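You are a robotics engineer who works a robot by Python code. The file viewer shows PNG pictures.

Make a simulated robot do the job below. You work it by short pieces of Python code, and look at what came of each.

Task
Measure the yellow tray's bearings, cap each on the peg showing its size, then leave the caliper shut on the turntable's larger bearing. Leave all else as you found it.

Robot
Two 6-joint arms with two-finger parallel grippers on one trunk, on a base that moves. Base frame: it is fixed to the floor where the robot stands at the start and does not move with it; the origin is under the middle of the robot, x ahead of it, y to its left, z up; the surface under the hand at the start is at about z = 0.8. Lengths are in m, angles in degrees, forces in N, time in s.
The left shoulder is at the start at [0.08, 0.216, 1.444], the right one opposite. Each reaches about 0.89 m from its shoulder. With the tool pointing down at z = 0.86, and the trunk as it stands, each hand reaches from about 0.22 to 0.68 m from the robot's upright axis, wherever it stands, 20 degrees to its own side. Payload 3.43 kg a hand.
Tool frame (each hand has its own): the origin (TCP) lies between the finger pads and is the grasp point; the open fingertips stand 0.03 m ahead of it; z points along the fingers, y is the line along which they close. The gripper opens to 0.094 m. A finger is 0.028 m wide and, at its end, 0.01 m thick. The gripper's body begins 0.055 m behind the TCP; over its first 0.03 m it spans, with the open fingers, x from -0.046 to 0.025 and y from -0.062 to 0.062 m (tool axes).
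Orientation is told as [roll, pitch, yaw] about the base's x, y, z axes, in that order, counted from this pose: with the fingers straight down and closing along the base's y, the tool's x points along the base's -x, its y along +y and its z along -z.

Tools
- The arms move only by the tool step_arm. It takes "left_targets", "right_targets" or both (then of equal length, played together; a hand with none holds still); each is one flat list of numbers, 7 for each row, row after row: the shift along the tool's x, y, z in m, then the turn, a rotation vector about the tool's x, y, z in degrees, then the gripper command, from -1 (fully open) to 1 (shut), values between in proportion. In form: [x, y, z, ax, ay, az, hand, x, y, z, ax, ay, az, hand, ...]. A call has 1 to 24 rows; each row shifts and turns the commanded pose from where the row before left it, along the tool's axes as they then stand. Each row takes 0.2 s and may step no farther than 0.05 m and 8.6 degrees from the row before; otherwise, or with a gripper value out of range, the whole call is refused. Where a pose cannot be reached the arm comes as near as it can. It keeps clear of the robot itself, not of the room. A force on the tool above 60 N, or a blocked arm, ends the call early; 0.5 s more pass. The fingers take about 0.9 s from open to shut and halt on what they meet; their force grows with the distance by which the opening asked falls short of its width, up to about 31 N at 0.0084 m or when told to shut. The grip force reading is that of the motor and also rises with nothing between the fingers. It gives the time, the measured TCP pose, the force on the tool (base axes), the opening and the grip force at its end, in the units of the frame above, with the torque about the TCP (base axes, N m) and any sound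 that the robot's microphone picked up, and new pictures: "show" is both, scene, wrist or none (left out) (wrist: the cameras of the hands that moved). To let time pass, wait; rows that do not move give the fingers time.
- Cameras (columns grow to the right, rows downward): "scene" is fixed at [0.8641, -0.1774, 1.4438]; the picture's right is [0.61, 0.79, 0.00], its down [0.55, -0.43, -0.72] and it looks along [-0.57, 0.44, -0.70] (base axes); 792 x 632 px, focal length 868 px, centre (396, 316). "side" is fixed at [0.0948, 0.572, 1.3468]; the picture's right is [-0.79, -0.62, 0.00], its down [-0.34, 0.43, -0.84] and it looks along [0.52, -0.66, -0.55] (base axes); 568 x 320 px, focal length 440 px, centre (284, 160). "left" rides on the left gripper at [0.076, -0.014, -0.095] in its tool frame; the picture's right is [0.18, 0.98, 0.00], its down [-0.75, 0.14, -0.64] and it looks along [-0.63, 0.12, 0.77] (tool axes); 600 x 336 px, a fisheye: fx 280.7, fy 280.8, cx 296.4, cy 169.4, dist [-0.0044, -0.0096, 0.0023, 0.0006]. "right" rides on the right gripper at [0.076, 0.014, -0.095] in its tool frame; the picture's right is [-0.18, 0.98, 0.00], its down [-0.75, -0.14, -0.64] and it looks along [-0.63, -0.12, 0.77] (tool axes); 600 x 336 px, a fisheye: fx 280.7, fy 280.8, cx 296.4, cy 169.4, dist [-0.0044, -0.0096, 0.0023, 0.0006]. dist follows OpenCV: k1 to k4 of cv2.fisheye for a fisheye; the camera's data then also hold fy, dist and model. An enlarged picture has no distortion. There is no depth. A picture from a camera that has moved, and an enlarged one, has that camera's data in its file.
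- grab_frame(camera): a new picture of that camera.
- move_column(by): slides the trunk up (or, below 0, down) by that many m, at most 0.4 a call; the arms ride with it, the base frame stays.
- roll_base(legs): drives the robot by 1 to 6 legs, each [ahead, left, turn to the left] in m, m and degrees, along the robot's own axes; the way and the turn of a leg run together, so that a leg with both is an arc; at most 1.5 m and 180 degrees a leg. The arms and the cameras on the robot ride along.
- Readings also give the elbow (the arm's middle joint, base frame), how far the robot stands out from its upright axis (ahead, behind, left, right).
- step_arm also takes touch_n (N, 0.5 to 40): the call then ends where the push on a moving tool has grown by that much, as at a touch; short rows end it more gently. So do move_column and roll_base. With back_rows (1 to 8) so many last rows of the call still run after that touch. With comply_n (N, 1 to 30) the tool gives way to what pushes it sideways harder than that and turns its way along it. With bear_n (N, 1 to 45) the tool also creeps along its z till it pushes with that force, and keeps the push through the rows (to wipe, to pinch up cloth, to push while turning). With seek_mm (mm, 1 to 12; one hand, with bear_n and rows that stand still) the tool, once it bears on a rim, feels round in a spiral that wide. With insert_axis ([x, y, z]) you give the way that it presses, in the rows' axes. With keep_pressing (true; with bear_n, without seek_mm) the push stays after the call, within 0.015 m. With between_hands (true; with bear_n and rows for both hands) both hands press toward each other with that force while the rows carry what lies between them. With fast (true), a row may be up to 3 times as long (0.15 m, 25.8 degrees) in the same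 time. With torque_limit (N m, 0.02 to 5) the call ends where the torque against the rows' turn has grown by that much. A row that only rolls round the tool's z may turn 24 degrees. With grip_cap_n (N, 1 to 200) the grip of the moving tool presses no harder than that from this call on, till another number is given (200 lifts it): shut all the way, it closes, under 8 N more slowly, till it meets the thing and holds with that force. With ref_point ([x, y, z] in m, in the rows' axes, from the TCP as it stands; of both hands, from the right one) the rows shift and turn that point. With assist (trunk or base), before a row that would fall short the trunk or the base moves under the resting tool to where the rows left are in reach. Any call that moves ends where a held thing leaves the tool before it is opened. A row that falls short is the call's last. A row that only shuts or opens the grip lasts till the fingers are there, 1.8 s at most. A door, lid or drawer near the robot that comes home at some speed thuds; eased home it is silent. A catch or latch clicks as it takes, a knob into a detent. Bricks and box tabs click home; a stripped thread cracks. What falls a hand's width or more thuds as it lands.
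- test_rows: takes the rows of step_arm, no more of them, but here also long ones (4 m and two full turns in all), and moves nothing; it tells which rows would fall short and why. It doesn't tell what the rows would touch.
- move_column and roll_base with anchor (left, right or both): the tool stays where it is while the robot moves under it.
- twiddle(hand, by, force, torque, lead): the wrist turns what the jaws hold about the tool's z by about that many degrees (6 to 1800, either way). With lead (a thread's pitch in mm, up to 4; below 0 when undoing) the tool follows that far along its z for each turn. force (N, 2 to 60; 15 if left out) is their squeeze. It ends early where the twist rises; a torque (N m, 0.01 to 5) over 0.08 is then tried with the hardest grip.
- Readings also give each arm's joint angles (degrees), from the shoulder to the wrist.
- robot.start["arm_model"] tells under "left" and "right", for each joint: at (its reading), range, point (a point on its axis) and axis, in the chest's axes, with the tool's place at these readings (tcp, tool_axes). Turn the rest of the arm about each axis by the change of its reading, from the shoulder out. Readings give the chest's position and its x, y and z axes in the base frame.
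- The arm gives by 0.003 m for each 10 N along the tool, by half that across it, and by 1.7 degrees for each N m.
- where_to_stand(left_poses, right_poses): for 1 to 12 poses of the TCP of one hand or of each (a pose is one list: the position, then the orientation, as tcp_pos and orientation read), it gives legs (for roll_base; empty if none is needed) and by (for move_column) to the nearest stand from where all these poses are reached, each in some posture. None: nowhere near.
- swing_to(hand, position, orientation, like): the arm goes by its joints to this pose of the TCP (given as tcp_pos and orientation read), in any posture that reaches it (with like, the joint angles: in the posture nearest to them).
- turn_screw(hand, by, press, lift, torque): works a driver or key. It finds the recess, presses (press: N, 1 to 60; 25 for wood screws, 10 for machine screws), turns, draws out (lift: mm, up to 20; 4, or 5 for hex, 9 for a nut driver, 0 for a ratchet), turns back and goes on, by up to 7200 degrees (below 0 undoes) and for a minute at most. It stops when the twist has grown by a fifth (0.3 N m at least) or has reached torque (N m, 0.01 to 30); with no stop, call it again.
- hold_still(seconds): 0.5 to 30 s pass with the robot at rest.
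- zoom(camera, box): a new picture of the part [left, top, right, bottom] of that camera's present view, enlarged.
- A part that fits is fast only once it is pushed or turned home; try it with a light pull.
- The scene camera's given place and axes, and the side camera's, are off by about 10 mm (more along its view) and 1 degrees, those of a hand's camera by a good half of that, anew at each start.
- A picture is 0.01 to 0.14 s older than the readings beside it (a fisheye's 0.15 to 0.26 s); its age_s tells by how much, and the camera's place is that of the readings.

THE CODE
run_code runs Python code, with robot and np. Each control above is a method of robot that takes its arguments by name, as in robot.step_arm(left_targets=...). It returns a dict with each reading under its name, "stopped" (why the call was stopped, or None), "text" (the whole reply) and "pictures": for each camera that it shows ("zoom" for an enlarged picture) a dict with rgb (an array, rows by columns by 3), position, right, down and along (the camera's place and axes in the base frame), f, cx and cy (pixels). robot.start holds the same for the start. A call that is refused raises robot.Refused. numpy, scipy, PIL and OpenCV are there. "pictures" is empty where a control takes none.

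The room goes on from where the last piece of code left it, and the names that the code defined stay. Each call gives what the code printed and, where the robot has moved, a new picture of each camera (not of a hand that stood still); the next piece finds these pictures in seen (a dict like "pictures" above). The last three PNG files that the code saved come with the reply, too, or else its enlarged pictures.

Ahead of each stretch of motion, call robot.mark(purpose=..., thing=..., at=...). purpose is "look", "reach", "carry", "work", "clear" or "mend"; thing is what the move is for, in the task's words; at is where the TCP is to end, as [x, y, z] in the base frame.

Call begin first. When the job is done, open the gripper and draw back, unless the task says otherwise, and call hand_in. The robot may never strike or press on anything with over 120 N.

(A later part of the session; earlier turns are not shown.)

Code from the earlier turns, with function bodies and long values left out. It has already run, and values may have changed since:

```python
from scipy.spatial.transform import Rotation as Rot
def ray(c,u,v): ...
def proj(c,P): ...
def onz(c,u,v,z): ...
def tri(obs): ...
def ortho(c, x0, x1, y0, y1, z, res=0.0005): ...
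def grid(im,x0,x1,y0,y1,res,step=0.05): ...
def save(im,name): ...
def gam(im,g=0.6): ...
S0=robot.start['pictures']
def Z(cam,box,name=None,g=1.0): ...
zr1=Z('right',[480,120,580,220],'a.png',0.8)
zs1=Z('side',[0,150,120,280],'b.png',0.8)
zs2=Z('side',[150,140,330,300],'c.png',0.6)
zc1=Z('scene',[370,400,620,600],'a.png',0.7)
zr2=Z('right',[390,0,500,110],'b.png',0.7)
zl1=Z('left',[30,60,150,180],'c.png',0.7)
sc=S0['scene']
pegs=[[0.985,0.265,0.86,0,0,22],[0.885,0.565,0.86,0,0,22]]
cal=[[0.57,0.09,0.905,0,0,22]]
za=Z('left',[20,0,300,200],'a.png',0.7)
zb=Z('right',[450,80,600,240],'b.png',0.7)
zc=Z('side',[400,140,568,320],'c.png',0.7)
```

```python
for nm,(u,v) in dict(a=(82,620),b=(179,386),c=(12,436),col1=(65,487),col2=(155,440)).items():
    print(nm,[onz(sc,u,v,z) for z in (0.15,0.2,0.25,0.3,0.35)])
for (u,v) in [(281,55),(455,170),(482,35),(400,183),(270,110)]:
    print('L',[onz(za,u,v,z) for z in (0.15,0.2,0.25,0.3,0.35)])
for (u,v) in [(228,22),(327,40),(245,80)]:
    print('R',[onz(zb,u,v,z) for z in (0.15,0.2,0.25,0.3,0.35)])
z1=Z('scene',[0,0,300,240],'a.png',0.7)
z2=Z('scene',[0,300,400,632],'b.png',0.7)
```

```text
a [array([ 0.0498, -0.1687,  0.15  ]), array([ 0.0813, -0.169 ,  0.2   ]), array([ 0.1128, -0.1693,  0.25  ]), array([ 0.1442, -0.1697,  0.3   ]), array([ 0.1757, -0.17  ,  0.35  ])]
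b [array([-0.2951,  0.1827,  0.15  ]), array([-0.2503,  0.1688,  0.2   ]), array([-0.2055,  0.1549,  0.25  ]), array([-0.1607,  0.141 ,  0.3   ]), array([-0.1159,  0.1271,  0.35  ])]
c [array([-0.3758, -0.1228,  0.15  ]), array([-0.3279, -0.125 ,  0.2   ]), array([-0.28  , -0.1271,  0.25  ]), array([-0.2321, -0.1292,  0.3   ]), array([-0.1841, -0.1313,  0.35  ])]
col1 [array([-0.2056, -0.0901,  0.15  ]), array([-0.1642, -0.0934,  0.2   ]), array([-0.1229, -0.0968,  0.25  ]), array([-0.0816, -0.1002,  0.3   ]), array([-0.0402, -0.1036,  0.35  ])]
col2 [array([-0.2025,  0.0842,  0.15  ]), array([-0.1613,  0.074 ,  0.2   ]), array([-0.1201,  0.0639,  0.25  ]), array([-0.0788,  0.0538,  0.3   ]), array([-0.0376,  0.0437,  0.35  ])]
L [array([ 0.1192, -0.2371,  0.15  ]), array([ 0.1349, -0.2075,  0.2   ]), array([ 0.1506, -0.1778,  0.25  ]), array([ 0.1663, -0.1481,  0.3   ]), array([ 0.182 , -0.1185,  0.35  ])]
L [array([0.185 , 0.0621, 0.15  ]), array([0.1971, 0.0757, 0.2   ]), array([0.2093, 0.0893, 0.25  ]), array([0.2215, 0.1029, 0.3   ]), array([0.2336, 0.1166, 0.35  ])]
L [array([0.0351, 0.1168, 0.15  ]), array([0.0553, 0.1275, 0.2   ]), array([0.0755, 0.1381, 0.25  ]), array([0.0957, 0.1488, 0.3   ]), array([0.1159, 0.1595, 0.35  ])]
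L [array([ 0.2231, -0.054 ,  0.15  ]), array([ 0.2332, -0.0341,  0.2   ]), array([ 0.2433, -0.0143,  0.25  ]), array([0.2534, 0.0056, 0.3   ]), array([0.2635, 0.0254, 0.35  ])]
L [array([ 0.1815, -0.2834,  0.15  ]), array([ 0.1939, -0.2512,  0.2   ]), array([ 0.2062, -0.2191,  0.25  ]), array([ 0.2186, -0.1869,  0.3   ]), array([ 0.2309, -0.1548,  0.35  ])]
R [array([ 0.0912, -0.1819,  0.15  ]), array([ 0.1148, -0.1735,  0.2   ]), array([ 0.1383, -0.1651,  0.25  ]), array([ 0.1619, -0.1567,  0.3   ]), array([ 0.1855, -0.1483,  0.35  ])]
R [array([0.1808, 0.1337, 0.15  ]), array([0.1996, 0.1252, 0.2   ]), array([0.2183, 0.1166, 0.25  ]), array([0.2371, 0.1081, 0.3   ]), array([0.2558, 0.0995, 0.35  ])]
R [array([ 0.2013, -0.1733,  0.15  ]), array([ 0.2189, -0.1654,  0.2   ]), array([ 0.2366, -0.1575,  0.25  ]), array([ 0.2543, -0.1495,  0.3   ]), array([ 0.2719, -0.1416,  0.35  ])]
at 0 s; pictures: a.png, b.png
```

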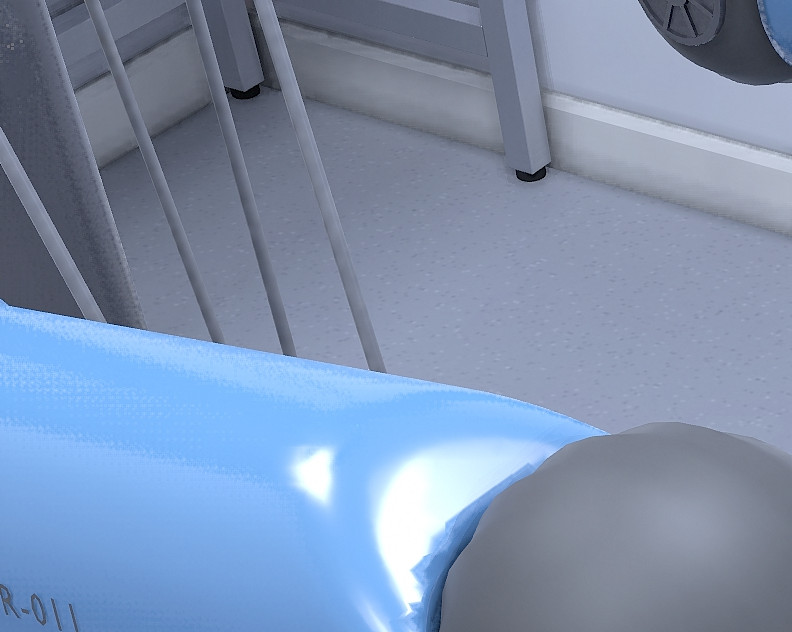

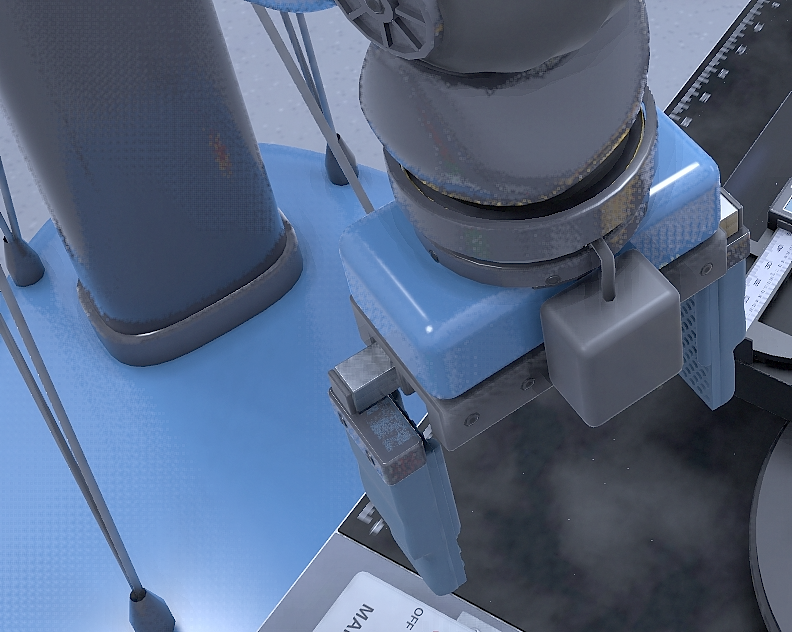

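```python
def plane(c,p,q):
    o,a=ray(c,*p);_,b=ray(c,*q);n=np.cross(a,b);n/=np.linalg.norm(n);return n,n@o
def line_at(p1,p2,z):
    A=np.array([p1[0],p2[0],[0,0,1]]);return np.linalg.solve(A,[p1[1],p2[1],z])
L=[plane(za,(455,170),(372,0)),plane(za,(455,170),(408,0))]
Sd=[plane(zc,(568,133),(420,320)),plane(zc,(568,172),(452,320)),plane(zc,(568,232),(472,320)),plane(zc,(568,258),(497,320))]
Sc=[plane(z1,(0,135),(98,322)),plane(z1,(92,0),(217,343)),plane(z1,(195,0),(290,356)),plane(z1,(265,0),(378,372)),plane(z2,(258,8),(368,212)),plane(z2,(135,595),(0,275)),plane(z2,(135,595),(0,318))]
for i,l in enumerate(L):
    for j,s in enumerate(Sc[:5]):
        print('L',i,'Sc',j,[line_at(l,s,z) for z in (0.3,0.8,1.2)])
for i,l in enumerate(L):
    for j,s in enumerate(Sd):
        print('L',i,'Sd',j,[line_at(l,s,z) for z in (0.3,0.8,1.2)])
for i,l in enumerate(Sc[5:]):
    for j,s in enumerate(Sd):
        print('Sc',i+5,'Sd',j,[line_at(l,s,z) for z in (0.3,0.8,1.2)])
```

```text
L 0 Sc 0 [array([0.201 , 0.0851, 0.3   ]), array([0.0986, 0.025 , 0.8   ]), array([ 0.0167, -0.023 ,  1.2   ])]
L 0 Sc 1 [array([0.169, 0.057, 0.3  ]), array([0.1153, 0.0396, 0.8   ]), array([0.0723, 0.0257, 1.2   ])]
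L 0 Sc 2 [array([0.1518, 0.0419, 0.3   ]), array([0.1263, 0.0493, 0.8   ]), array([0.1058, 0.0551, 1.2   ])]
L 0 Sc 3 [array([0.2092, 0.0922, 0.3   ]), array([0.1602, 0.079 , 0.8   ]), array([0.1209, 0.0684, 1.2   ])]
L 0 Sc 4 [array([0.2096, 0.0926, 0.3   ]), array([0.1011, 0.0272, 0.8   ]), array([ 0.0143, -0.0251,  1.2   ])]
L 1 Sc 0 [array([0.1852, 0.0873, 0.3   ]), array([-0.0906,  0.0514,  0.8   ]), array([-0.3113,  0.0228,  1.2   ])]
L 1 Sc 1 [array([0.1343, 0.0652, 0.3   ]), array([-0.0352,  0.0754,  0.8   ]), array([-0.1708,  0.0836,  1.2   ])]
L 1 Sc 2 [array([0.1101, 0.0547, 0.3   ]), array([-0.0037,  0.0891,  0.8   ]), array([-0.0947,  0.1165,  1.2   ])]
L 1 Sc 3 [array([0.2019, 0.0945, 0.3   ]), array([0.0514, 0.1129, 0.8   ]), array([-0.069 ,  0.1276,  1.2   ])]
L 1 Sc 4 [array([0.2004, 0.0938, 0.3   ]), array([-0.0882,  0.0525,  0.8   ]), array([-0.319 ,  0.0194,  1.2   ])]
L 0 Sd 0 [array([0.2112, 0.0939, 0.3   ]), array([0.1142, 0.0387, 0.8   ]), array([ 0.0367, -0.0054,  1.2   ])]
L 0 Sd 1 [array([0.1785, 0.0653, 0.3   ]), array([0.0928, 0.0199, 0.8   ]), array([ 0.0243, -0.0163,  1.2   ])]
L 0 Sd 2 [array([0.2299, 0.1103, 0.3   ]), array([0.0744, 0.0039, 0.8   ]), array([-0.0499, -0.0813,  1.2   ])]
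L 0 Sd 3 [array([0.218 , 0.0999, 0.3   ]), array([ 0.0563, -0.012 ,  0.8   ]), array([-0.073 , -0.1016,  1.2   ])]
L 1 Sd 0 [array([0.2119, 0.0988, 0.3   ]), array([0.13  , 0.1469, 0.8   ]), array([0.0645, 0.1855, 1.2   ])]
L 1 Sd 1 [array([0.1817, 0.0857, 0.3   ]), array([0.1117, 0.139 , 0.8   ]), array([0.0558, 0.1817, 1.2   ])]
L 1 Sd 2 [array([0.2287, 0.1061, 0.3   ]), array([0.1121, 0.1392, 0.8   ]), array([0.0187, 0.1657, 1.2   ])]
L 1 Sd 3 [array([0.2186, 0.1017, 0.3   ]), array([0.1009, 0.1344, 0.8   ]), array([0.0068, 0.1605, 1.2   ])]
Sc 5 Sd 0 [array([ 0.1711, -0.1809,  0.3   ]), array([ 0.0867, -0.1503,  0.8   ]), array([ 0.0191, -0.1259,  1.2   ])]
Sc 5 Sd 1 [array([ 0.1397, -0.1785,  0.3   ]), array([ 0.066 , -0.1488,  0.8   ]), array([ 0.007, -0.125,  1.2  ])]
Sc 5 Sd 2 [array([ 0.1494, -0.1793,  0.3   ]), array([ 0.0327, -0.1463,  0.8   ]), array([-0.0607, -0.1199,  1.2   ])]
Sc 5 Sd 3 [array([ 0.1333, -0.1781,  0.3   ]), array([ 0.0158, -0.145 ,  0.8   ]), array([-0.0782, -0.1186,  1.2   ])]
Sc 6 Sd 0 [array([ 0.1714, -0.179 ,  0.3   ]), array([ 0.0845, -0.1653,  0.8   ]), array([ 0.015 , -0.1543,  1.2   ])]
Sc 6 Sd 1 [array([ 0.1398, -0.1779,  0.3   ]), array([ 0.0635, -0.1646,  0.8   ]), array([ 0.0024, -0.1539,  1.2   ])]
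Sc 6 Sd 2 [array([ 0.1496, -0.1782,  0.3   ]), array([ 0.0279, -0.1634,  0.8   ]), array([-0.0695, -0.1515,  1.2   ])]
Sc 6 Sd 3 [array([ 0.1334, -0.1777,  0.3   ]), array([ 0.0104, -0.1628,  0.8   ]), array([-0.0881, -0.1509,  1.2   ])]
at 0 s; pictures: none, as the robot has not moved
```

```python
zj=Z('scene',[375,400,507,505],'a.png',0.6)
zsld=Z('scene',[385,345,517,450],'b.png',0.6)
zside=Z('side',[200,10,400,130],'c.png',0.7)
```

```text
at 0 s; pictures: a.png, b.png, c.png
```

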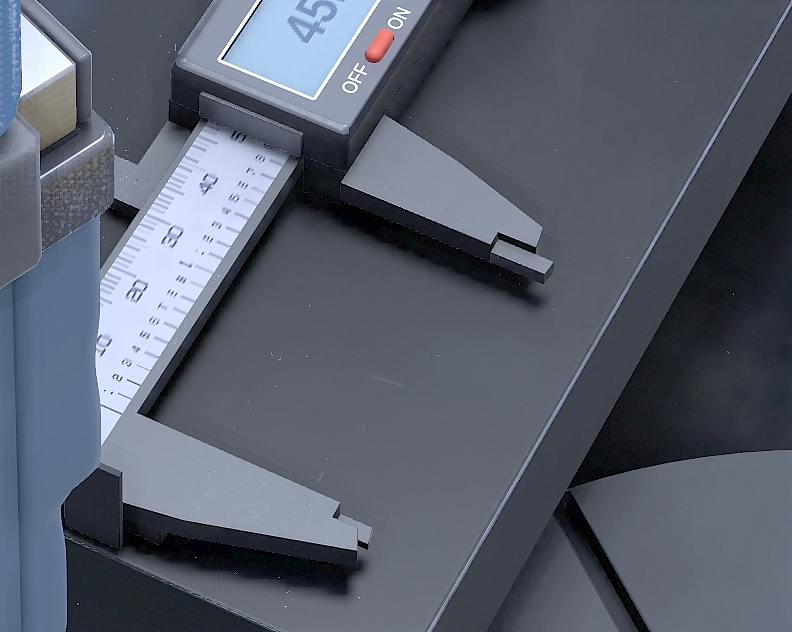

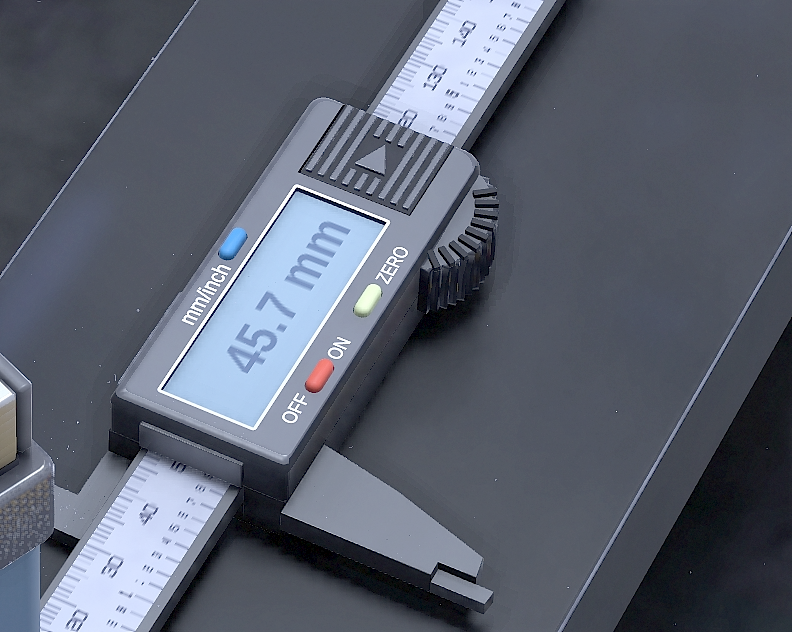

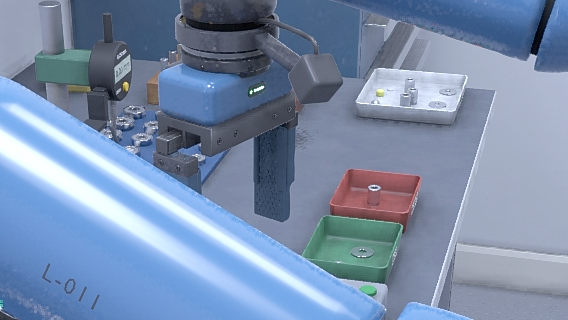

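```python
pL=plane(za,(0,350),(600,121)); pR=plane(zb,(77,345),(383,0)); pS=plane(sc,(437,252),(145,610)); pD=plane(zc,(141,120),(88,320))
def line_y(p1,p2,y):
    A=np.array([p1[0],p2[0],[0,1,0]]);return np.linalg.solve(A,[p1[1],p2[1],y])
for nm,p in dict(L=pL,R=pR,S=pS,D=pD).items():
    pts=[line_y(p,(np.array([0,0,1.]),0.803),y) for y in (-0.1,0.4)]
    d=pts[1]-pts[0]; ang=np.degrees(np.arctan2(-d[0],d[1])); n=np.array([np.cos(np.radians(ang)),np.sin(np.radians(ang)),0])
    print(nm,pts,ang,n@pts[0])
print('L&S',[line_y(pL,pS,y) for y in (-0.1,0.4)])
print('R&L',[line_y(pL,pR,y) for y in (-0.1,0.4)])
zw=Z('side',[0,90,150,220],'a.png',0.8)
AM=robot.start['arm_model']
def fk(side,q):
    m=AM[side]; T=np.eye(4); pts=[]
    for i in range(7):
        ax=np.array(m['axis'][i]); p=np.array(m['point'][i])
        pts.append(T[:3,:3]@p+T[:3,3])
        if np.linalg.norm(ax)<0.5: continue
        R=Rot.from_rotvec(ax/np.linalg.norm(ax)*np.radians(q[i]-m['at'][i])).as_matrix()
        Ti=np.eye(4);Ti[:3,:3]=R;Ti[:3,3]=p-R@p
        T=T@Ti
    return T[:3,:3]@np.array(m['tcp'])+T[:3,3], T[:3,:3]@np.array(m['tool_axes']).T, pts
R0=np.diag([-1.,1,-1])
def ori2R(o): return Rot.from_euler('xyz',o,degrees=True).as_matrix()@R0
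def R2ori(R): return Rot.from_matrix(R@R0.T).as_euler('xyz',degrees=True)
from scipy.optimize import least_squares
def ik(side,p,R,q0=None):
    m=AM[side]; idx=[0,1,3,4,5,6]
    q=np.array(m['at'] if q0 is None else q0,float)
    lo=np.array([m['range'][i][0] for i in idx]);hi=np.array([m['range'][i][1] for i in idx])
    def f(x):
        qq=q.copy();qq[idx]=x;P,RR,_=fk(side,qq)
        return np.r_[(P-p)*10,Rot.from_matrix(RR@R.T).as_rotvec()]
    s=least_squares(f,np.clip(q[idx],lo+1e-3,hi-1e-3),bounds=(lo,hi))
    q[idx]=s.x
    return q,np.linalg.norm(s.fun[:3])/10,np.degrees(np.linalg.norm(s.fun[3:]))
print(fk('left',AM['left']['at'])[:2])
```

```text
L [array([ 0.4875, -0.1   ,  0.803 ]), array([0.2796, 0.4   , 0.803 ])] 22.58490713528198 0.41174134990154176
R [array([ 0.4895, -0.1   ,  0.803 ]), array([0.2796, 0.4   , 0.803 ])] 22.770070698060934 0.4126156525428319
S [array([ 0.4705, -0.1   ,  0.803 ]), array([0.2596, 0.4   , 0.803 ])] 22.86552407840559 0.3946456857751363
D [array([ 0.4833, -0.1   ,  0.803 ]), array([0.2595, 0.4   , 0.803 ])] 24.11155419628485 0.4002493759176216
L&S [array([ 0.5151, -0.1   ,  0.8823]), array([0.3118, 0.4   , 0.8957])]
R&L [array([ 0.495 , -0.1   ,  0.8246]), array([0.2797, 0.4   , 0.8034])]
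(array([ 0.4856,  0.33  , -0.4554]), array([[-1.    ,  0.    ,  0.0002],
       [ 0.    ,  1.    ,  0.0001],
       [-0.0002,  0.0001, -1.    ]]))
at 0 s; pictures: a.png
```

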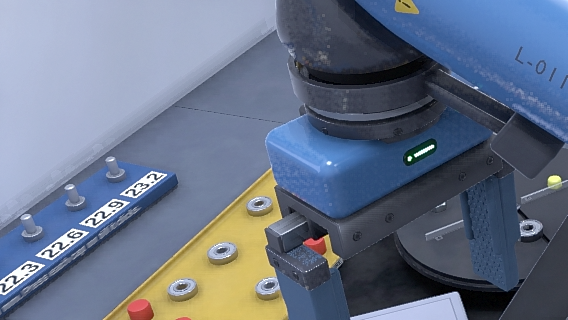

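```python
TH=22.7
N=np.array([np.cos(np.radians(TH)),np.sin(np.radians(TH)),0]); T=np.array([-N[1],N[0],0]); UP=np.array([0,0,1.])
def nt(P): P=np.asarray(P); return np.array([P[:2]@N[:2],P[:2]@T[:2],P[2]])
def W(n,t,z): return n*N+t*T+z*UP
print('wall',nt(onz(zw,0,230,0.803)),nt(onz(zw,176,104,0.803)),nt(onz(zw,275,30,0.803)))
for u,v in [(27,215),(71,185),(110,157)]: print('peg top side',nt(onz(zw,u,v,0.841)))
for u,v in [(129,501),(214,480),(305,459),(403,435),(506,410)]: print('peg top right',nt(onz(zr1,u,v,0.841)))
for u,v in [(446,181),(233,285),(127,321),(191,216)]: print('bear',nt(onz(zr1,u,v,0.817)))
print('bear6',nt(onz(zw,261,204,0.817)))
print('jaw',[nt(onz(zr2,u,v,0.879)) for u,v in [(249,124),(272,270),(528,0),(528,115)]])
print('tt',nt([0.669,0.1062,0.834]),nt([0.6318,0.1254,0.8393]))
print('slider',[nt(onz(zl1,u,v,0.89)) for u,v in [(262,256),(325,331),(490,290),(440,207)]])
def chest_pose(nb,tb,psi,dz):
    h=np.radians(TH+psi); Rc=Rot.from_euler('z',h).as_matrix(); return W(nb,tb,1.4445+dz),Rc
def ik_w(side,P,R,stand,q0=None):
    c,Rc=chest_pose(*stand); q,ep,er=ik(side,Rc.T@(P-c),Rc.T@R,q0)
    el=fk(side,q)[2][3]
    return q,ep,er,el,nt(c+Rc@el)
targets=dict(J=(0.575,-0.135,0.905),Jup=(0.575,-0.135,0.94),S=(0.545,-0.075,0.912),Sup=(0.545,-0.075,0.94),TT=(0.63,-0.13,0.862),TT2=(0.71,-0.2,0.862),tray1=(0.79,-0.13,0.84),tray2=(0.89,0.06,0.84),p232=(1.017,-0.135,0.85),p208=(1.017,0.18,0.85),p232up=(1.017,-0.135,0.89))
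for stand in [(0.225,0.07,-70,-0.08),(0.225,0.04,-65,-0.08),(0.235,0.07,-75,-0.08)]:
    print(stand)
    for k,v in targets.items():
        q,ep,er,el,eln=ik_w('left',W(*v),ori2R([0,0,TH-90]),stand)
        print('  ',k,np.round(q,0),round(ep,4),round(er,1),el,eln)
```

```text
wall [ 1.0803 -0.0657  0.803 ] [ 1.079  -0.2913  0.803 ] [ 1.0828 -0.4694  0.803 ]
peg top side [ 1.0215 -0.0494  0.841 ]
peg top side [ 1.0193 -0.0951  0.841 ]
peg top side [ 1.0189 -0.1409  0.841 ]
peg top right [ 1.0103 -0.0915  0.841 ]
peg top right [ 1.0124 -0.0474  0.841 ]
peg top right [ 1.0163 -0.0032  0.841 ]
peg top right [1.0186 0.041  0.841 ]
peg top right [1.0211 0.0841 0.841 ]
bear [0.8444 0.05   0.817 ]
bear [ 0.8657 -0.0273  0.817 ]
bear [ 0.865  -0.0734  0.817 ]
bear [ 0.8037 -0.046   0.817 ]
bear6 [ 0.8746 -0.1423  0.817 ]
jaw [array([ 0.5431, -0.1448,  0.879 ]), array([ 0.5721, -0.1456,  0.879 ]), array([ 0.5519, -0.0992,  0.879 ]), array([ 0.5712, -0.0995,  0.879 ])]
tt [ 0.6582 -0.1602  0.834 ] [ 0.6313 -0.1281  0.8393]
slider [array([ 0.5239, -0.0943,  0.89  ]), array([ 0.5497, -0.0969,  0.89  ]), array([ 0.5489, -0.0313,  0.89  ]), array([ 0.523 , -0.0282,  0.89  ])]
(0.225, 0.07, -70, -0.08)
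   J [  11.  -17.    0.  132.    0. -115.  -31.] 0.0002 0.4 [ 0.0132  0.2032 -0.3578] [0.4204 0.1271 1.0067]
   Jup [  11.  -18.    0.  139.    0. -115.  -31.] 0.0033 6.0 [ 0.0042  0.2015 -0.3559] [0.4158 0.135  1.0086]
   S [  12.  -28.    0.  141.    0. -113.  -32.] 0.0 0.0 [-0.0543  0.1868 -0.3374] [0.382  0.1849 1.0271]
   Sup [  12.  -28.    0.  146.    0. -115.  -32.] 0.0015 2.8 [-0.0562  0.1864 -0.3366] [0.3809 0.1866 1.0279]
   TT [  21.  -13.    0.  122.    0. -108.  -41.] 0.0 0.0 [ 0.0347  0.1979 -0.3609] [0.4228 0.1051 1.0036]
   TT2 [  24.    3.    0.  105.   -0. -108.  -44.] 0.0 0.0 [ 0.132   0.2383 -0.3596] [0.4941 0.0275 1.0049]
   tray1 [  39.    6.    0.   98.   -0. -103.  -59.] 0.0 0.0 [ 0.1356  0.2613 -0.3568] [0.5169 0.032  1.0077]
   tray2 [  69.   13.    0.   88.   -0. -101.  -89.] 0.0 0.0 [ 0.1218  0.3243 -0.3449] [0.5714 0.0665 1.0196]
   p232 [ 50.  47.   0.  33.  -0. -80. -70.] 0.0 0.0 [ 0.2669  0.4393 -0.2178] [ 0.7291 -0.0306  1.1467]
   p208 [  81.   39.    0.   48.   -0.  -87. -101.] 0.0 0.0 [ 0.1192  0.4703 -0.2571] [0.7077 0.1189 1.1074]
   p232up [ 50.  45.   0.  45.  -0. -90. -70.] 0.0 0.0 [ 0.2597  0.4307 -0.2321] [ 0.7185 -0.0268  1.1324]
(0.225, 0.04, -65, -0.08)
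   J [   7.  -18.    0.  133.    0. -115.  -32.] 0.0001 0.2 [ 0.005   0.2064 -0.3562] [0.4142 0.1227 1.0083]
   Jup [   7.  -19.    0.  140.    0. -115.  -32.] 0.0031 5.7 [-0.0043  0.2053 -0.3542] [0.4092 0.1306 1.0103]
   S [   9.  -29.    0.  142.    0. -112.  -34.] 0.0 0.0 [-0.0645  0.1922 -0.3336] [0.3719 0.1797 1.0309]
   Sup [   9.  -29.    0.  147.    0. -115.  -34.] 0.0013 2.3 [-0.0645  0.1922 -0.3336] [0.3719 0.1796 1.0309]
   TT [  18.  -15.    0.  122.    0. -108.  -43.] 0.0 0.0 [ 0.027   0.1984 -0.3599] [0.4162 0.0994 1.0046]
   TT2 [  20.    2.    0.  106.    0. -108.  -45.] 0.0 0.0 [ 0.1274  0.2326 -0.3605] [0.4896 0.0229 1.004 ]
   tray1 [  36.    5.    0.   99.   -0. -103.  -61.] 0.0 0.0 [ 0.135   0.2552 -0.3577] [0.5133 0.0255 1.0068]
   tray2 [  65.   13.    0.   88.   -0. -101.  -90.] 0.0 0.0 [ 0.129   0.322  -0.3447] [0.5713 0.0592 1.0198]
   p232 [ 46.  46.   0.  35.  -0. -81. -71.] 0.0 0.0 [ 0.2794  0.4224 -0.2233] [ 0.7259 -0.0347  1.1412]
   p208 [  77.   40.    0.   47.   -0.  -87. -102.] 0.0 0.0 [ 0.1378  0.4701 -0.2537] [0.7093 0.1138 1.1108]
   p232up [ 46.  44.   0.  47.  -0. -91. -71.] 0.0 0.0 [ 0.2725  0.4152 -0.2357] [ 0.7164 -0.0315  1.1288]
(0.235, 0.07, -75, -0.08)
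   J [  16.  -20.    0.  135.    0. -115.  -31.] 0.0 0.0 [-0.0061  0.1907 -0.353 ] [0.4176 0.1253 1.0115]
   Jup [  16.  -21.    0.  142.    0. -115.  -31.] 0.0028 5.2 [-0.014   0.1884 -0.3508] [0.4133 0.1323 1.0137]
   S [  18.  -32.    0.  143.    0. -111.  -33.] 0.0 0.0 [-0.074   0.1648 -0.3262] [0.3751 0.1841 1.0383]
   Sup [  18.  -31.    0.  147.    0. -115.  -33.] 0.0046 0.9 [-0.0682  0.1667 -0.3292] [0.3784 0.179  1.0353]
   TT [  28.  -17.    0.  124.   -0. -107.  -43.] 0.0 0.0 [ 0.0179  0.1828 -0.3573] [0.4162 0.1    1.0072]
   TT2 [  30.   -0.    0.  108.   -0. -108.  -45.] 0.0 0.0 [ 0.1118  0.2338 -0.3622] [0.4898 0.0226 1.0023]
   tray1 [  46.    3.    0.  101.   -0. -104.  -61.] 0.0 0.0 [ 0.1176  0.2552 -0.3599] [0.5119 0.0224 1.0046]
   tray2 [  77.   11.    0.   90.   -0. -102.  -92.] 0.0 0.0 [ 0.1049  0.3205 -0.3477] [0.5717 0.0516 1.0168]
   p232 [ 57.  42.   0.  43.  -0. -85. -72.] 0.0 0.0 [ 0.2282  0.441  -0.2443] [ 0.72   -0.0363  1.1202]
   p208 [  88.   38.    0.   50.   -0.  -88. -103.] 0.0 0.0 [ 0.087   0.4678 -0.2625] [0.7094 0.1071 1.102 ]
   p232up [ 57.  41.   0.  53.  -0. -93. -72.] 0.0 0.0 [ 0.2248  0.4358 -0.251 ] [ 0.7141 -0.0343  1.1135]
at 0 s; pictures: none, as the robot has not moved
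```

```python
ST=robot.start
def cur(side='left',st=None):
    st=st or ST
    return np.array(st[side+'_tcp_pos'],float), ori2R(st[side+'_orientation'])
def rows_from(p,R,poses):
    out=[]
    for P,Rn,g in poses:
        out+=list(R.T@(np.asarray(P)-p))+list(np.degrees(Rot.from_matrix(R.T@Rn).as_rotvec()))+[g]
        p,R=np.asarray(P),Rn
    return [float(x) for x in out]
def RB(yaw,tilt=0.0):
    # yaw in bench axes; tilt: fingers lean ahead (wrist back towards the camera side)
    return ori2R([0,-tilt,TH+yaw])
print(RB(0,5)[:,2], RB(0,5)[:,0])
def emulate(stand,seq):
    c,Rc=chest_pose(*stand); c0=np.array(ST['chest position'])
    p,R=cur('left')
    poses=[(c0+Rc.T@(W(*v)-c),Rc.T@RB(y,tl),0.3) for v,y,tl in seq]
    return robot.test_rows(left_targets=rows_from(p,R,poses))
seq=[((0.66,-0.1,0.97),-70,0),((0.57,-0.125,0.945),-90,0),((0.57,-0.125,0.903),-90,0),((0.57,-0.125,0.935),-90,0),((0.537,-0.065,0.935),-90,0),((0.537,-0.065,0.91),-90,0),((0.537,-0.085,0.91),-90,0),((0.537,-0.065,0.935),-90,0),((0.63,-0.13,0.94),-90,0),((0.63,-0.13,0.862),-90,0),((0.8,-0.05,0.92),-45,0),((0.8,-0.05,0.84),-45,0),((1.018,-0.14,0.89),0,0),((1.018,-0.14,0.85),0,0),((1.018,0.175,0.89),0,0),((1.018,0.175,0.85),0,0)]
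for stand in [(0.225,0.07,-70,-0.06),(0.225,0.10,-70,-0.06),(0.225,0.10,-62,-0.08)]:
    r=emulate(stand,seq); print(stand,r['text'])
```

```text
[ 0.0804  0.0336 -0.9962] [-0.919  -0.3844 -0.0872]
(0.225, 0.07, -70, -0.06) left hand would fall short: row 1, 2, 4, 9, 14 (row 1: joint 5 at its end (1 is at the shoulder); short by 0.161 m and 0.0 degrees; another posture of the arm reaches the last pose; with assist the robot looks for a place from which the rows are in reach)
(0.225, 0.1, -70, -0.06) left hand would fall short: row 1, 2, 4, 5, 9, 14 (row 1: joint 5 at its end (1 is at the shoulder); short by 0.136 m and 0.0 degrees; another posture of the arm reaches the last pose; with assist the robot looks for a place from which the rows are in reach)
(0.225, 0.1, -62, -0.08) left hand would fall short: row 1, 2, 3, 4, 5, 6, 7, 8, 9, 10, 11, 14 (row 1: joint 5 at its end (1 is at the shoulder); short by 0.116 m and 7.0 degrees; another posture of the arm reaches the last pose; with assist the robot looks for a place from which the rows are in reach)
at 0 s; pictures: scene, side
```

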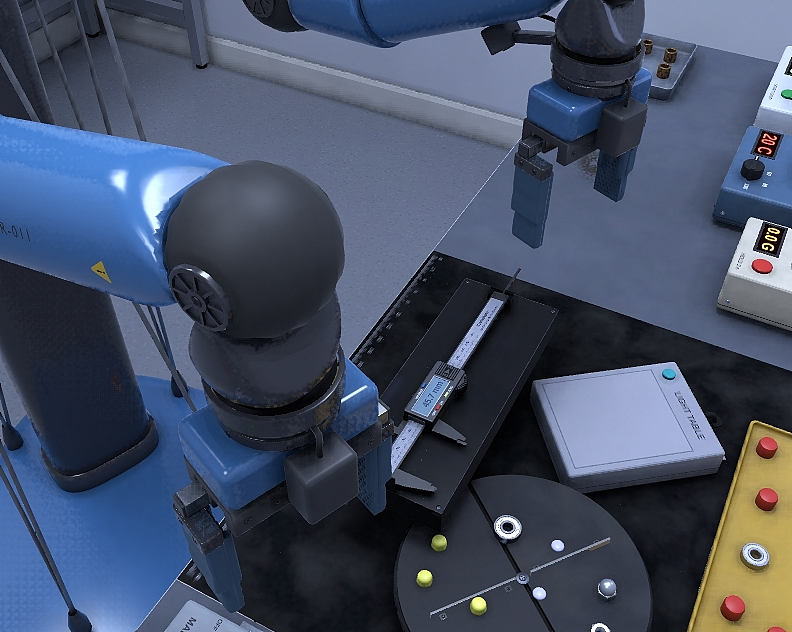

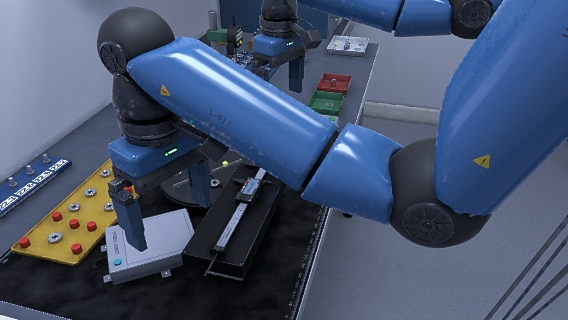

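```python
tg=dict(Jup=((0.57,-0.125,0.935),-90),J=((0.57,-0.125,0.903),-90),Sup=((0.537,-0.07,0.935),-90),S=((0.537,-0.065,0.91),-90),TTup=((0.63,-0.13,0.935),-80),mid=((0.72,-0.08,0.93),-45),p232=((1.02,-0.14,0.85),0),p208=((1.02,0.175,0.85),0),tr=((0.79,0.06,0.835),0))
res=[]
for nb in (0.225,0.235):
  for tb in (0.06,0.09,0.12):
    for psi in (-70,-60):
      for dz in (-0.05,-0.07):
        Q={k:ik_w('left',W(*v),RB(y,5),(nb,tb,psi,dz)) for k,(v,y) in tg.items()}
        print(nb,tb,psi,dz,'j6',round(min(q[0][5] for q in Q.values()),1),'el',round(min(q[0][3] for q in Q.values()),1),round(max(q[0][3] for q in Q.values()),1),'err',round(max(q[1] for q in Q.values()),4),round(max(q[2] for q in Q.values()),1),'elbowS',Q['S'][3])
```

```text
0.225 0.06 -70 -0.05 j6 -111.5 el 31.5 142.8 err 0.0 0.0 elbowS [-0.0953  0.1593 -0.3144]
0.225 0.06 -70 -0.07 j6 -115.0 el 39.8 146.0 err 0.0002 0.4 elbowS [-0.0923  0.1603 -0.3162]
0.225 0.06 -60 -0.05 j6 -112.0 el 12.5 139.3 err 0.0016 1.5 elbowS [-0.0665  0.2146 -0.3335]
0.225 0.06 -60 -0.07 j6 -115.0 el 24.2 142.4 err 0.0004 0.8 elbowS [-0.062   0.2146 -0.3355]
0.225 0.09 -70 -0.05 j6 -111.9 el 12.5 140.4 err 0.0 0.0 elbowS [-0.0745  0.1851 -0.3285]
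0.225 0.09 -70 -0.07 j6 -115.0 el 31.8 143.5 err 0.0004 0.7 elbowS [-0.0705  0.1859 -0.3304]
0.225 0.09 -60 -0.05 j6 -112.0 el 12.5 136.3 err 0.0047 4.3 elbowS [-0.0376  0.2239 -0.3446]
0.225 0.09 -60 -0.07 j6 -115.0 el 12.5 139.3 err 0.0019 1.9 elbowS [-0.0324  0.2235 -0.3464]
0.225 0.12 -70 -0.05 j6 -112.0 el 12.5 137.5 err 0.0029 2.7 elbowS [-0.0483  0.2013 -0.3406]
0.225 0.12 -70 -0.07 j6 -115.0 el 12.5 140.5 err 0.0004 0.8 elbowS [-0.0433  0.2019 -0.3424]
0.225 0.12 -60 -0.05 j6 -111.9 el 12.5 132.9 err 0.0083 7.3 elbowS [-0.0079  0.227  -0.3532]
0.225 0.12 -60 -0.07 j6 -115.0 el 12.5 135.7 err 0.0052 4.9 elbowS [-0.0022  0.2263 -0.3546]
0.235 0.06 -70 -0.05 j6 -111.2 el 38.5 143.3 err 0.0 0.0 elbowS [-0.1045  0.1687 -0.3106]
0.235 0.06 -70 -0.07 j6 -115.0 el 45.1 146.5 err 0.0001 0.2 elbowS [-0.1018  0.1694 -0.3124]
0.235 0.06 -60 -0.05 j6 -111.8 el 21.0 139.8 err 0.0 0.0 elbowS [-0.0715  0.2225 -0.3312]
0.235 0.06 -60 -0.07 j6 -115.0 el 33.7 142.9 err 0.0004 0.7 elbowS [-0.0672  0.2223 -0.3331]
0.235 0.09 -70 -0.05 j6 -111.7 el 30.0 140.8 err 0.0 0.0 elbowS [-0.0813  0.193  -0.3259]
0.235 0.09 -70 -0.07 j6 -115.0 el 38.7 144.0 err 0.0003 0.5 elbowS [-0.0773  0.1936 -0.3278]
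0.235 0.09 -60 -0.05 j6 -112.0 el 12.5 136.8 err 0.0024 2.3 elbowS [-0.0416  0.23   -0.343 ]
0.235 0.09 -60 -0.07 j6 -115.0 el 16.4 139.7 err 0.0004 0.7 elbowS [-0.0364  0.2293 -0.3448]
0.235 0.12 -70 -0.05 j6 -111.9 el 12.5 138.0 err 0.0007 0.7 elbowS [-0.0534  0.2074 -0.3388]
0.235 0.12 -70 -0.07 j6 -115.0 el 28.8 141.0 err 0.0004 0.7 elbowS [-0.0485  0.2077 -0.3407]
0.235 0.12 -60 -0.05 j6 -111.8 el 12.5 133.3 err 0.0059 5.4 elbowS [-0.0112  0.2314 -0.3522]
0.235 0.12 -60 -0.07 j6 -115.0 el 12.5 136.2 err 0.0031 3.0 elbowS [-0.0055  0.2304 -0.3537]
at 0 s; pictures: none, as the robot has not moved
```

```python
print('foot',nt(onz(zc,177,134,0.0)))
seq=[((0.70,-0.2,0.925),-75,3),((0.66,-0.1,0.93),-70,5),((0.57,-0.125,0.935),-90,5),((0.57,-0.125,0.903),-90,5),((0.57,-0.125,0.935),-90,5),((0.537,-0.065,0.935),-90,5),((0.537,-0.065,0.91),-90,5),((0.537,-0.1,0.91),-90,5),((0.537,-0.065,0.935),-90,5),((0.63,-0.13,0.935),-90,5),((0.63,-0.13,0.862),-90,5),((0.8,-0.05,0.92),-45,5),((0.8,-0.05,0.84),-45,5),((1.018,-0.14,0.89),0,5),((1.018,-0.14,0.85),0,5),((1.018,0.175,0.89),0,5),((1.018,0.175,0.85),0,5),((0.79,0.06,0.835),0,5)]
for stand in [(0.235,0.075,-72,-0.05),(0.23,0.075,-70,-0.05)]:
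    r=emulate(stand,seq); print(stand,r['text'])
z3=Z('side',[280,150,480,320],'a.png',0.8)
z4=Z('right',[0,60,260,330],'b.png',0.7)
```

```text
foot [ 0.4444 -1.1193  0.    ]
(0.235, 0.075, -72, -0.05) left hand would fall short: row 7, 10, 11, 12, 13, 14, 15, 16, 17, 18 (row 7: the arm would meet the robot's body; short by 0.018 m and 0.0 degrees; another posture of the arm reaches the last pose; with assist the robot looks for a place from which the rows are in reach)
(0.23, 0.075, -70, -0.05) every row is in reach
at 0 s; pictures: scene, side, a.png, b.png
```

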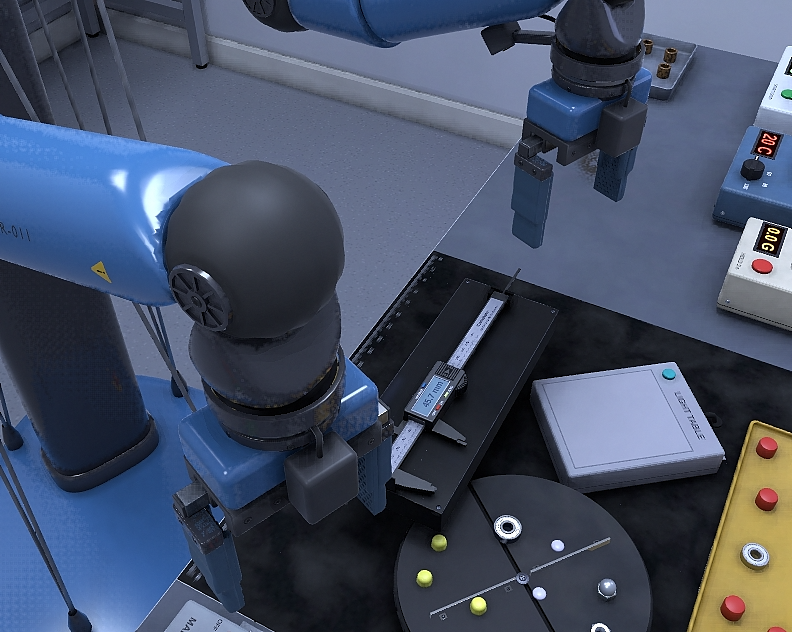

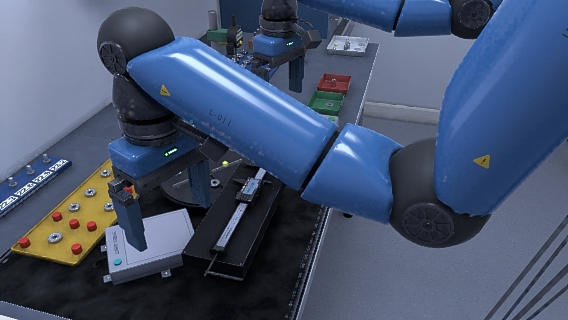

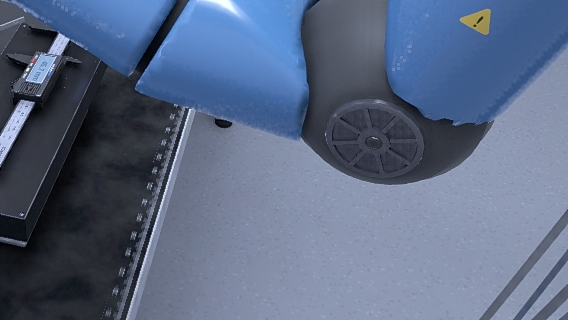

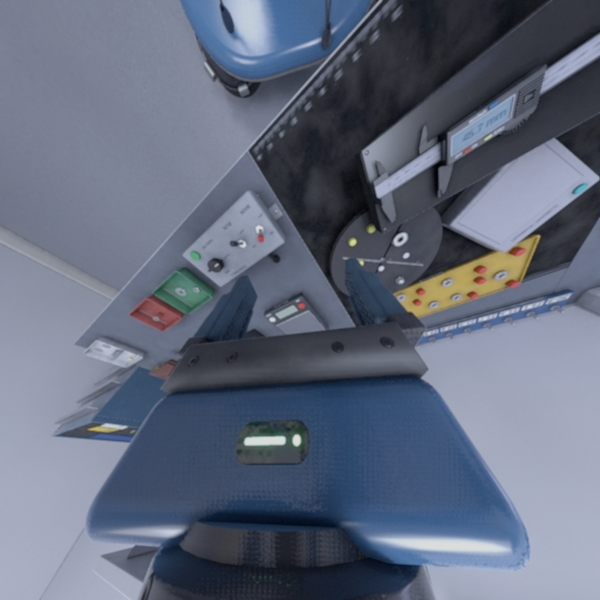

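```python
def seqf(tS):
    return [((0.70,-0.2,0.925),-75,3),((0.57,-0.125,0.935),-90,5),((0.535,tS,0.935),-90,5),((0.535,tS,0.91),-90,5),((0.57,-0.125,0.935),-90,5),((0.8,-0.05,0.92),-45,5),((1.02,-0.145,0.89),0,5),((1.02,-0.145,0.845),0,5),((1.02,0.175,0.89),0,5),((1.02,0.175,0.845),0,5)]
for stand in [(0.235,0.085,-68,-0.055),(0.235,0.075,-66,-0.055),(0.235,0.09,-70,-0.055),(0.235,0.06,-63,-0.055)]:
    Q={k:ik_w('left',W(*v),RB(y,5),stand) for k,(v,y) in tg.items()}
    print(stand,'elbow min',round(min(q[0][3] for q in Q.values()),1),'j6',round(min(q[0][5] for q in Q.values()),1))
    for tS in (-0.065,-0.055,-0.045):
        r=emulate(stand,seqf(tS)); print('   ',tS,r['text'][:110])
```

```text
(0.235, 0.085, -68, -0.055) elbow min 31.4 j6 -112.7
    -0.065 every row is in reach
    -0.055 every row is in reach
    -0.045 every row is in reach
(0.235, 0.075, -66, -0.055) elbow min 31.8 j6 -112.7
    -0.065 every row is in reach
    -0.055 every row is in reach
    -0.045 every row is in reach
(0.235, 0.09, -70, -0.055) elbow min 32.5 j6 -112.6
    -0.065 every row is in reach
    -0.055 every row is in reach
    -0.045 every row is in reach
(0.235, 0.06, -63, -0.055) elbow min 32.0 j6 -112.7
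    -0.065 every row is in reach
    -0.055 every row is in reach
    -0.045 every row is in reach
at 0 s; pictures: scene, side
```

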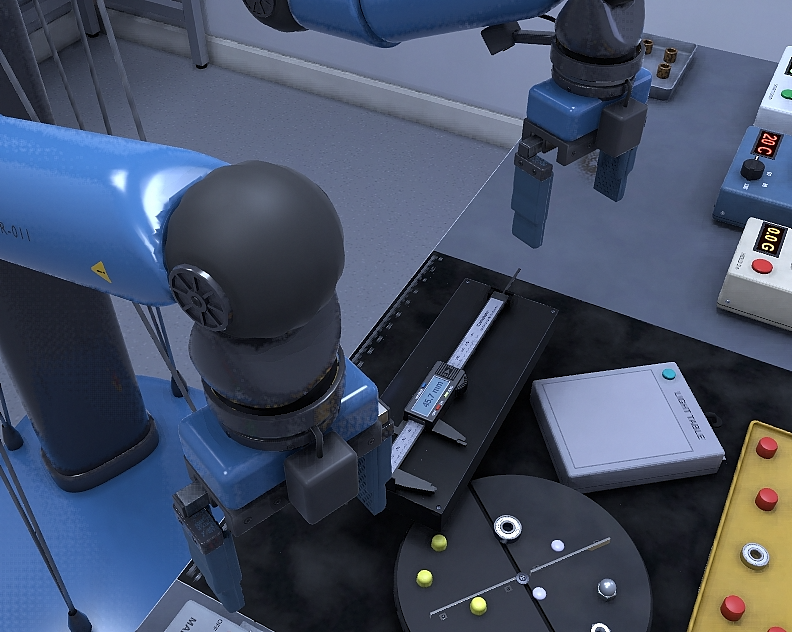

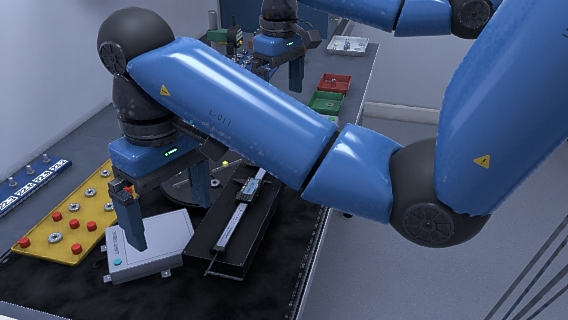

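```python
VIEWS={}
def camnow(cam): return robot.grab_frame(camera=cam)['pictures'][cam]
def zoomat(cam,P,half,c=None,name=None,g=0.7):
    c=c or camnow(cam); u,v=proj(c,P); H,Wd=c['rgb'].shape[:2]
    hx=half; hy=half if c.get('model')=='fisheye' else half*H/Wd
    u=np.clip(u,hx,Wd-hx); v=np.clip(v,hy,H-hy)
    return Z(cam,[u-hx,v-hy,u+hx,v+hy],name,g)
cl=S0['left']
VIEWS['L0']=[Z('left',b) for b in ([30,70,130,170],[100,20,200,120],[180,5,280,105],[250,130,350,230],[160,80,260,180],[360,110,460,210],[180,170,280,270],[80,120,160,200])]
VIEWS['R0']=[Z('right',b) for b in ([400,0,480,80],[400,50,490,140],[460,120,540,200],[510,90,590,170],[500,160,580,240])]
VIEWS['SC0']=[Z('scene',b) for b in ([440,260,572,365],[385,345,517,450],[375,420,507,525],[450,500,582,605],[660,420,792,525],[660,527,792,632],[600,340,732,445])]
d=W(0.235,0.085,0)[:2]; th=np.radians(TH-68)
V=np.array([[np.sin(th),-(1-np.cos(th))],[1-np.cos(th),np.sin(th)]])/th
leg=np.linalg.solve(V,d); print(d,leg,np.degrees(th))
Rc=Rot.from_euler('z',th).as_matrix(); endp=np.r_[d,0]+Rc@np.array(ST['left_tcp_pos'])+[0,0,-0.055]
robot.mark(purpose='reach',thing="the yellow tray's bearings",at=[float(x) for x in endp])
r=robot.roll_base(legs=[[float(leg[0]),float(leg[1]),float(np.degrees(th))]]); ST=r
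print(r['text'])
```

```text
[0.184  0.1691] [0.1075 0.2329] -45.3
time_s: 2.6
left_tcp_pos: [0.7589, 0.0631, 0.9898]
left_orientation: [0.1, 0.0, -44.4]
left_wrist_force: [0.4, -0.1, -0.7]
left_torque: [0.01, -0.01, 0.0]
left_finger_gap: 0.094
left_gripper_force: 0.2
left_joint angles: [15.7, 12.8, 0.0, 101.1, 0.0, -113.9, -15.7]
left_elbow: [0.4935, 0.2089, 1.0942]
right_tcp_pos: [0.5839, -0.2869, 0.9872]
right_orientation: [-0.1, 0.1, -44.5]
right_wrist_force: [-0.2, -0.1, 0.4]
right_torque: [-0.01, -0.04, 0.04]
right_finger_gap: 0.0941
right_gripper_force: 0.0
right_joint angles: [-18.4, 34.5, 0.0, 66.9, 0.0, -101.4, 18.4]
right_elbow: [0.2986, -0.1464, 1.1658]
trunk travel left (down, up): [-0.775, 0.065]
robot x, y, heading: [0.1817, 0.1656, -44.5]
stands out: [0.654, 0.4, 0.391, 0.355]
chest position: [0.1808, 0.1689, 1.4443]
chest axes: [[0.7139, -0.7003, 0.0007], [0.7003, 0.7139, 0.0008], [-0.0011, -0.0001, 1.0]]
at 3 s; pictures: scene, right, left, side, 077_zoom.png, 078_zoom.png, 079_zoom.png
```

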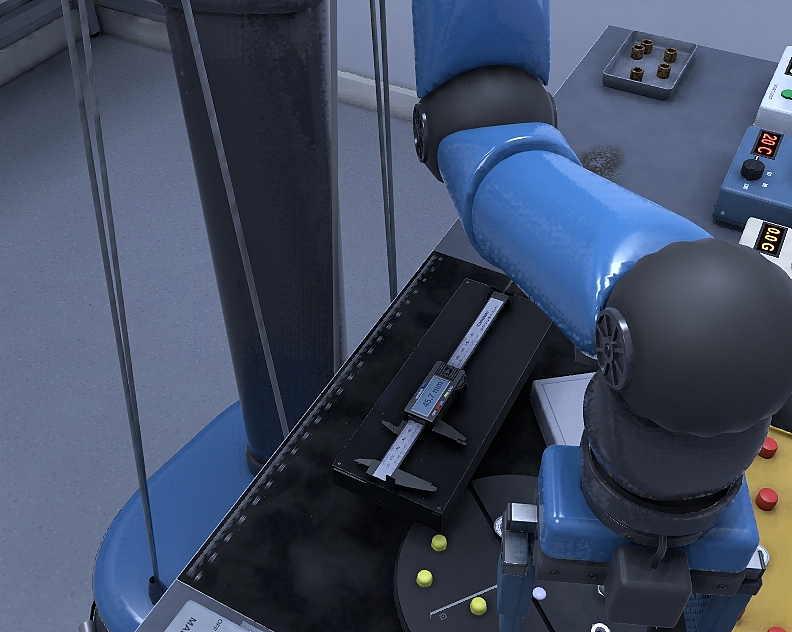

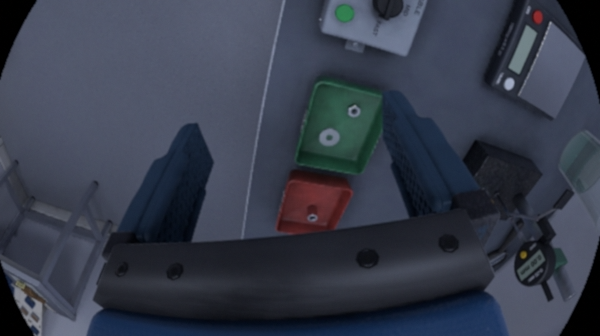

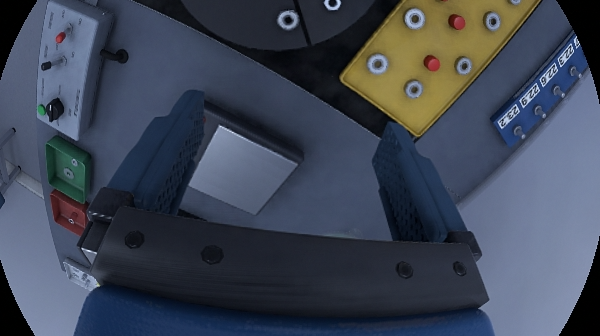

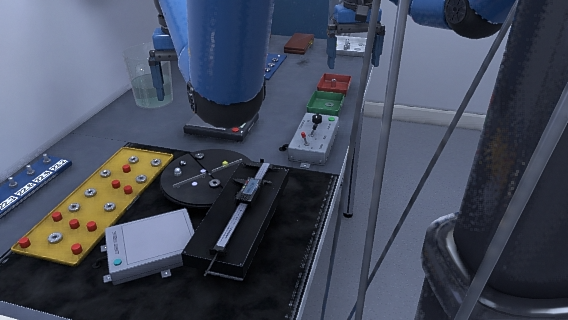

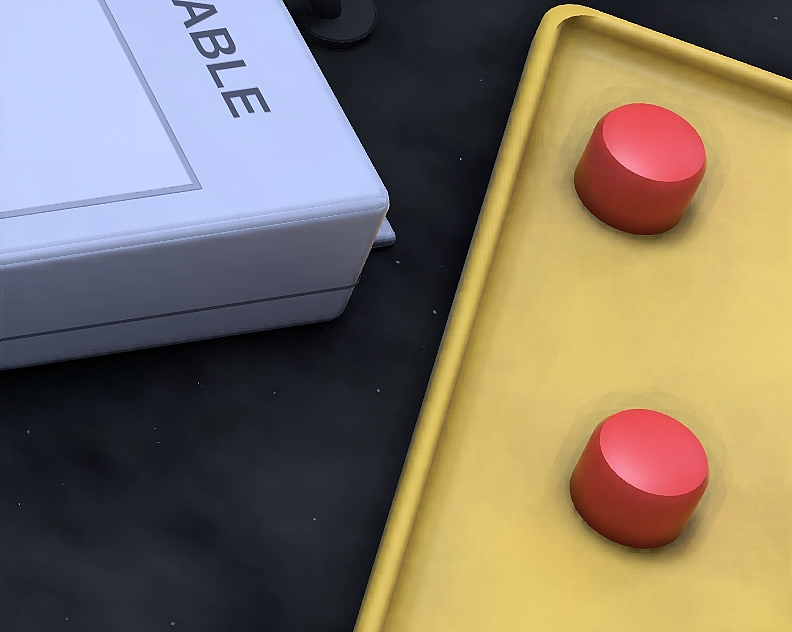

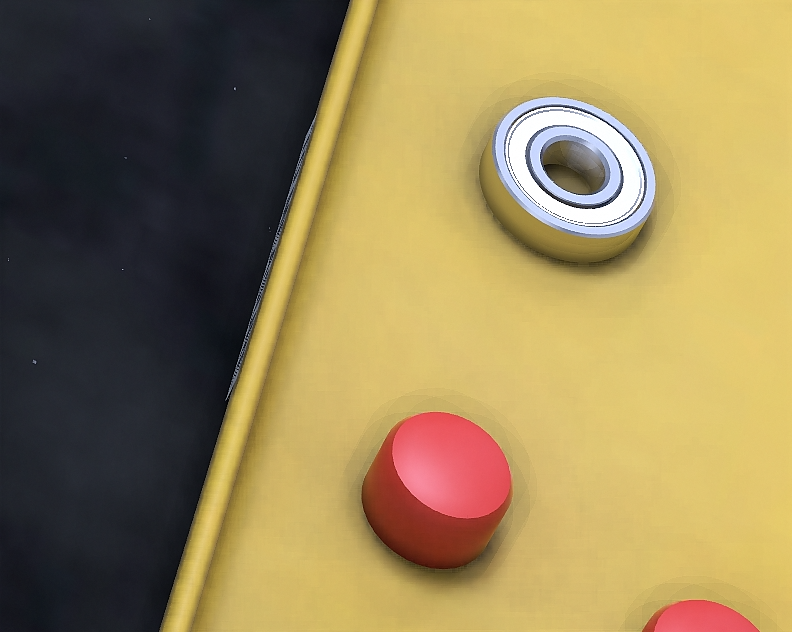

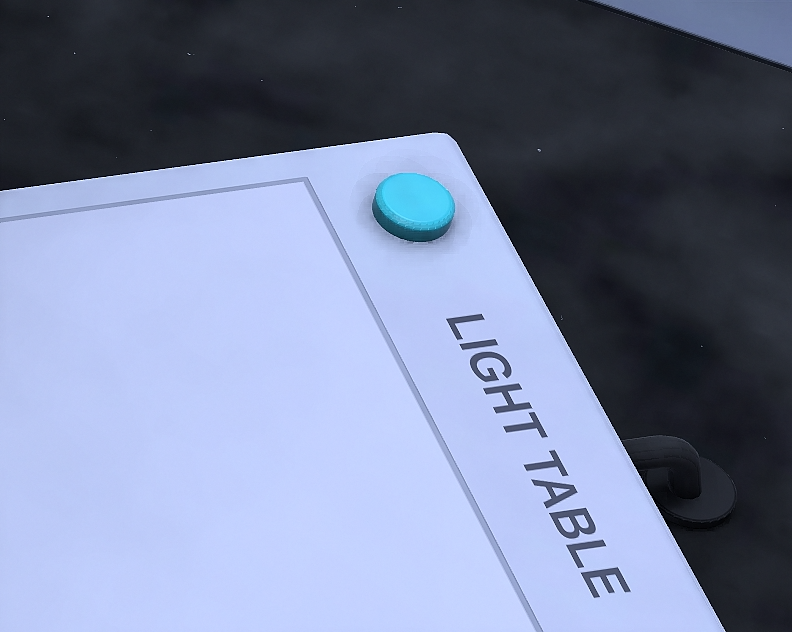

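```python
cl=seen['left']
VIEWS['L1']=[Z('left',[260,0,350,90],'a.png',0.8),Z('left',[350,0,510,130],'b.png',0.8),Z('left',[490,20,590,150],'c.png',0.8),Z('left',[355,30,445,120]),Z('left',[400,0,480,80]),Z('left',[450,0,530,80]),Z('left',[495,80,565,150])]
```

```text
at 3 s; pictures: a.png, b.png, c.png
```

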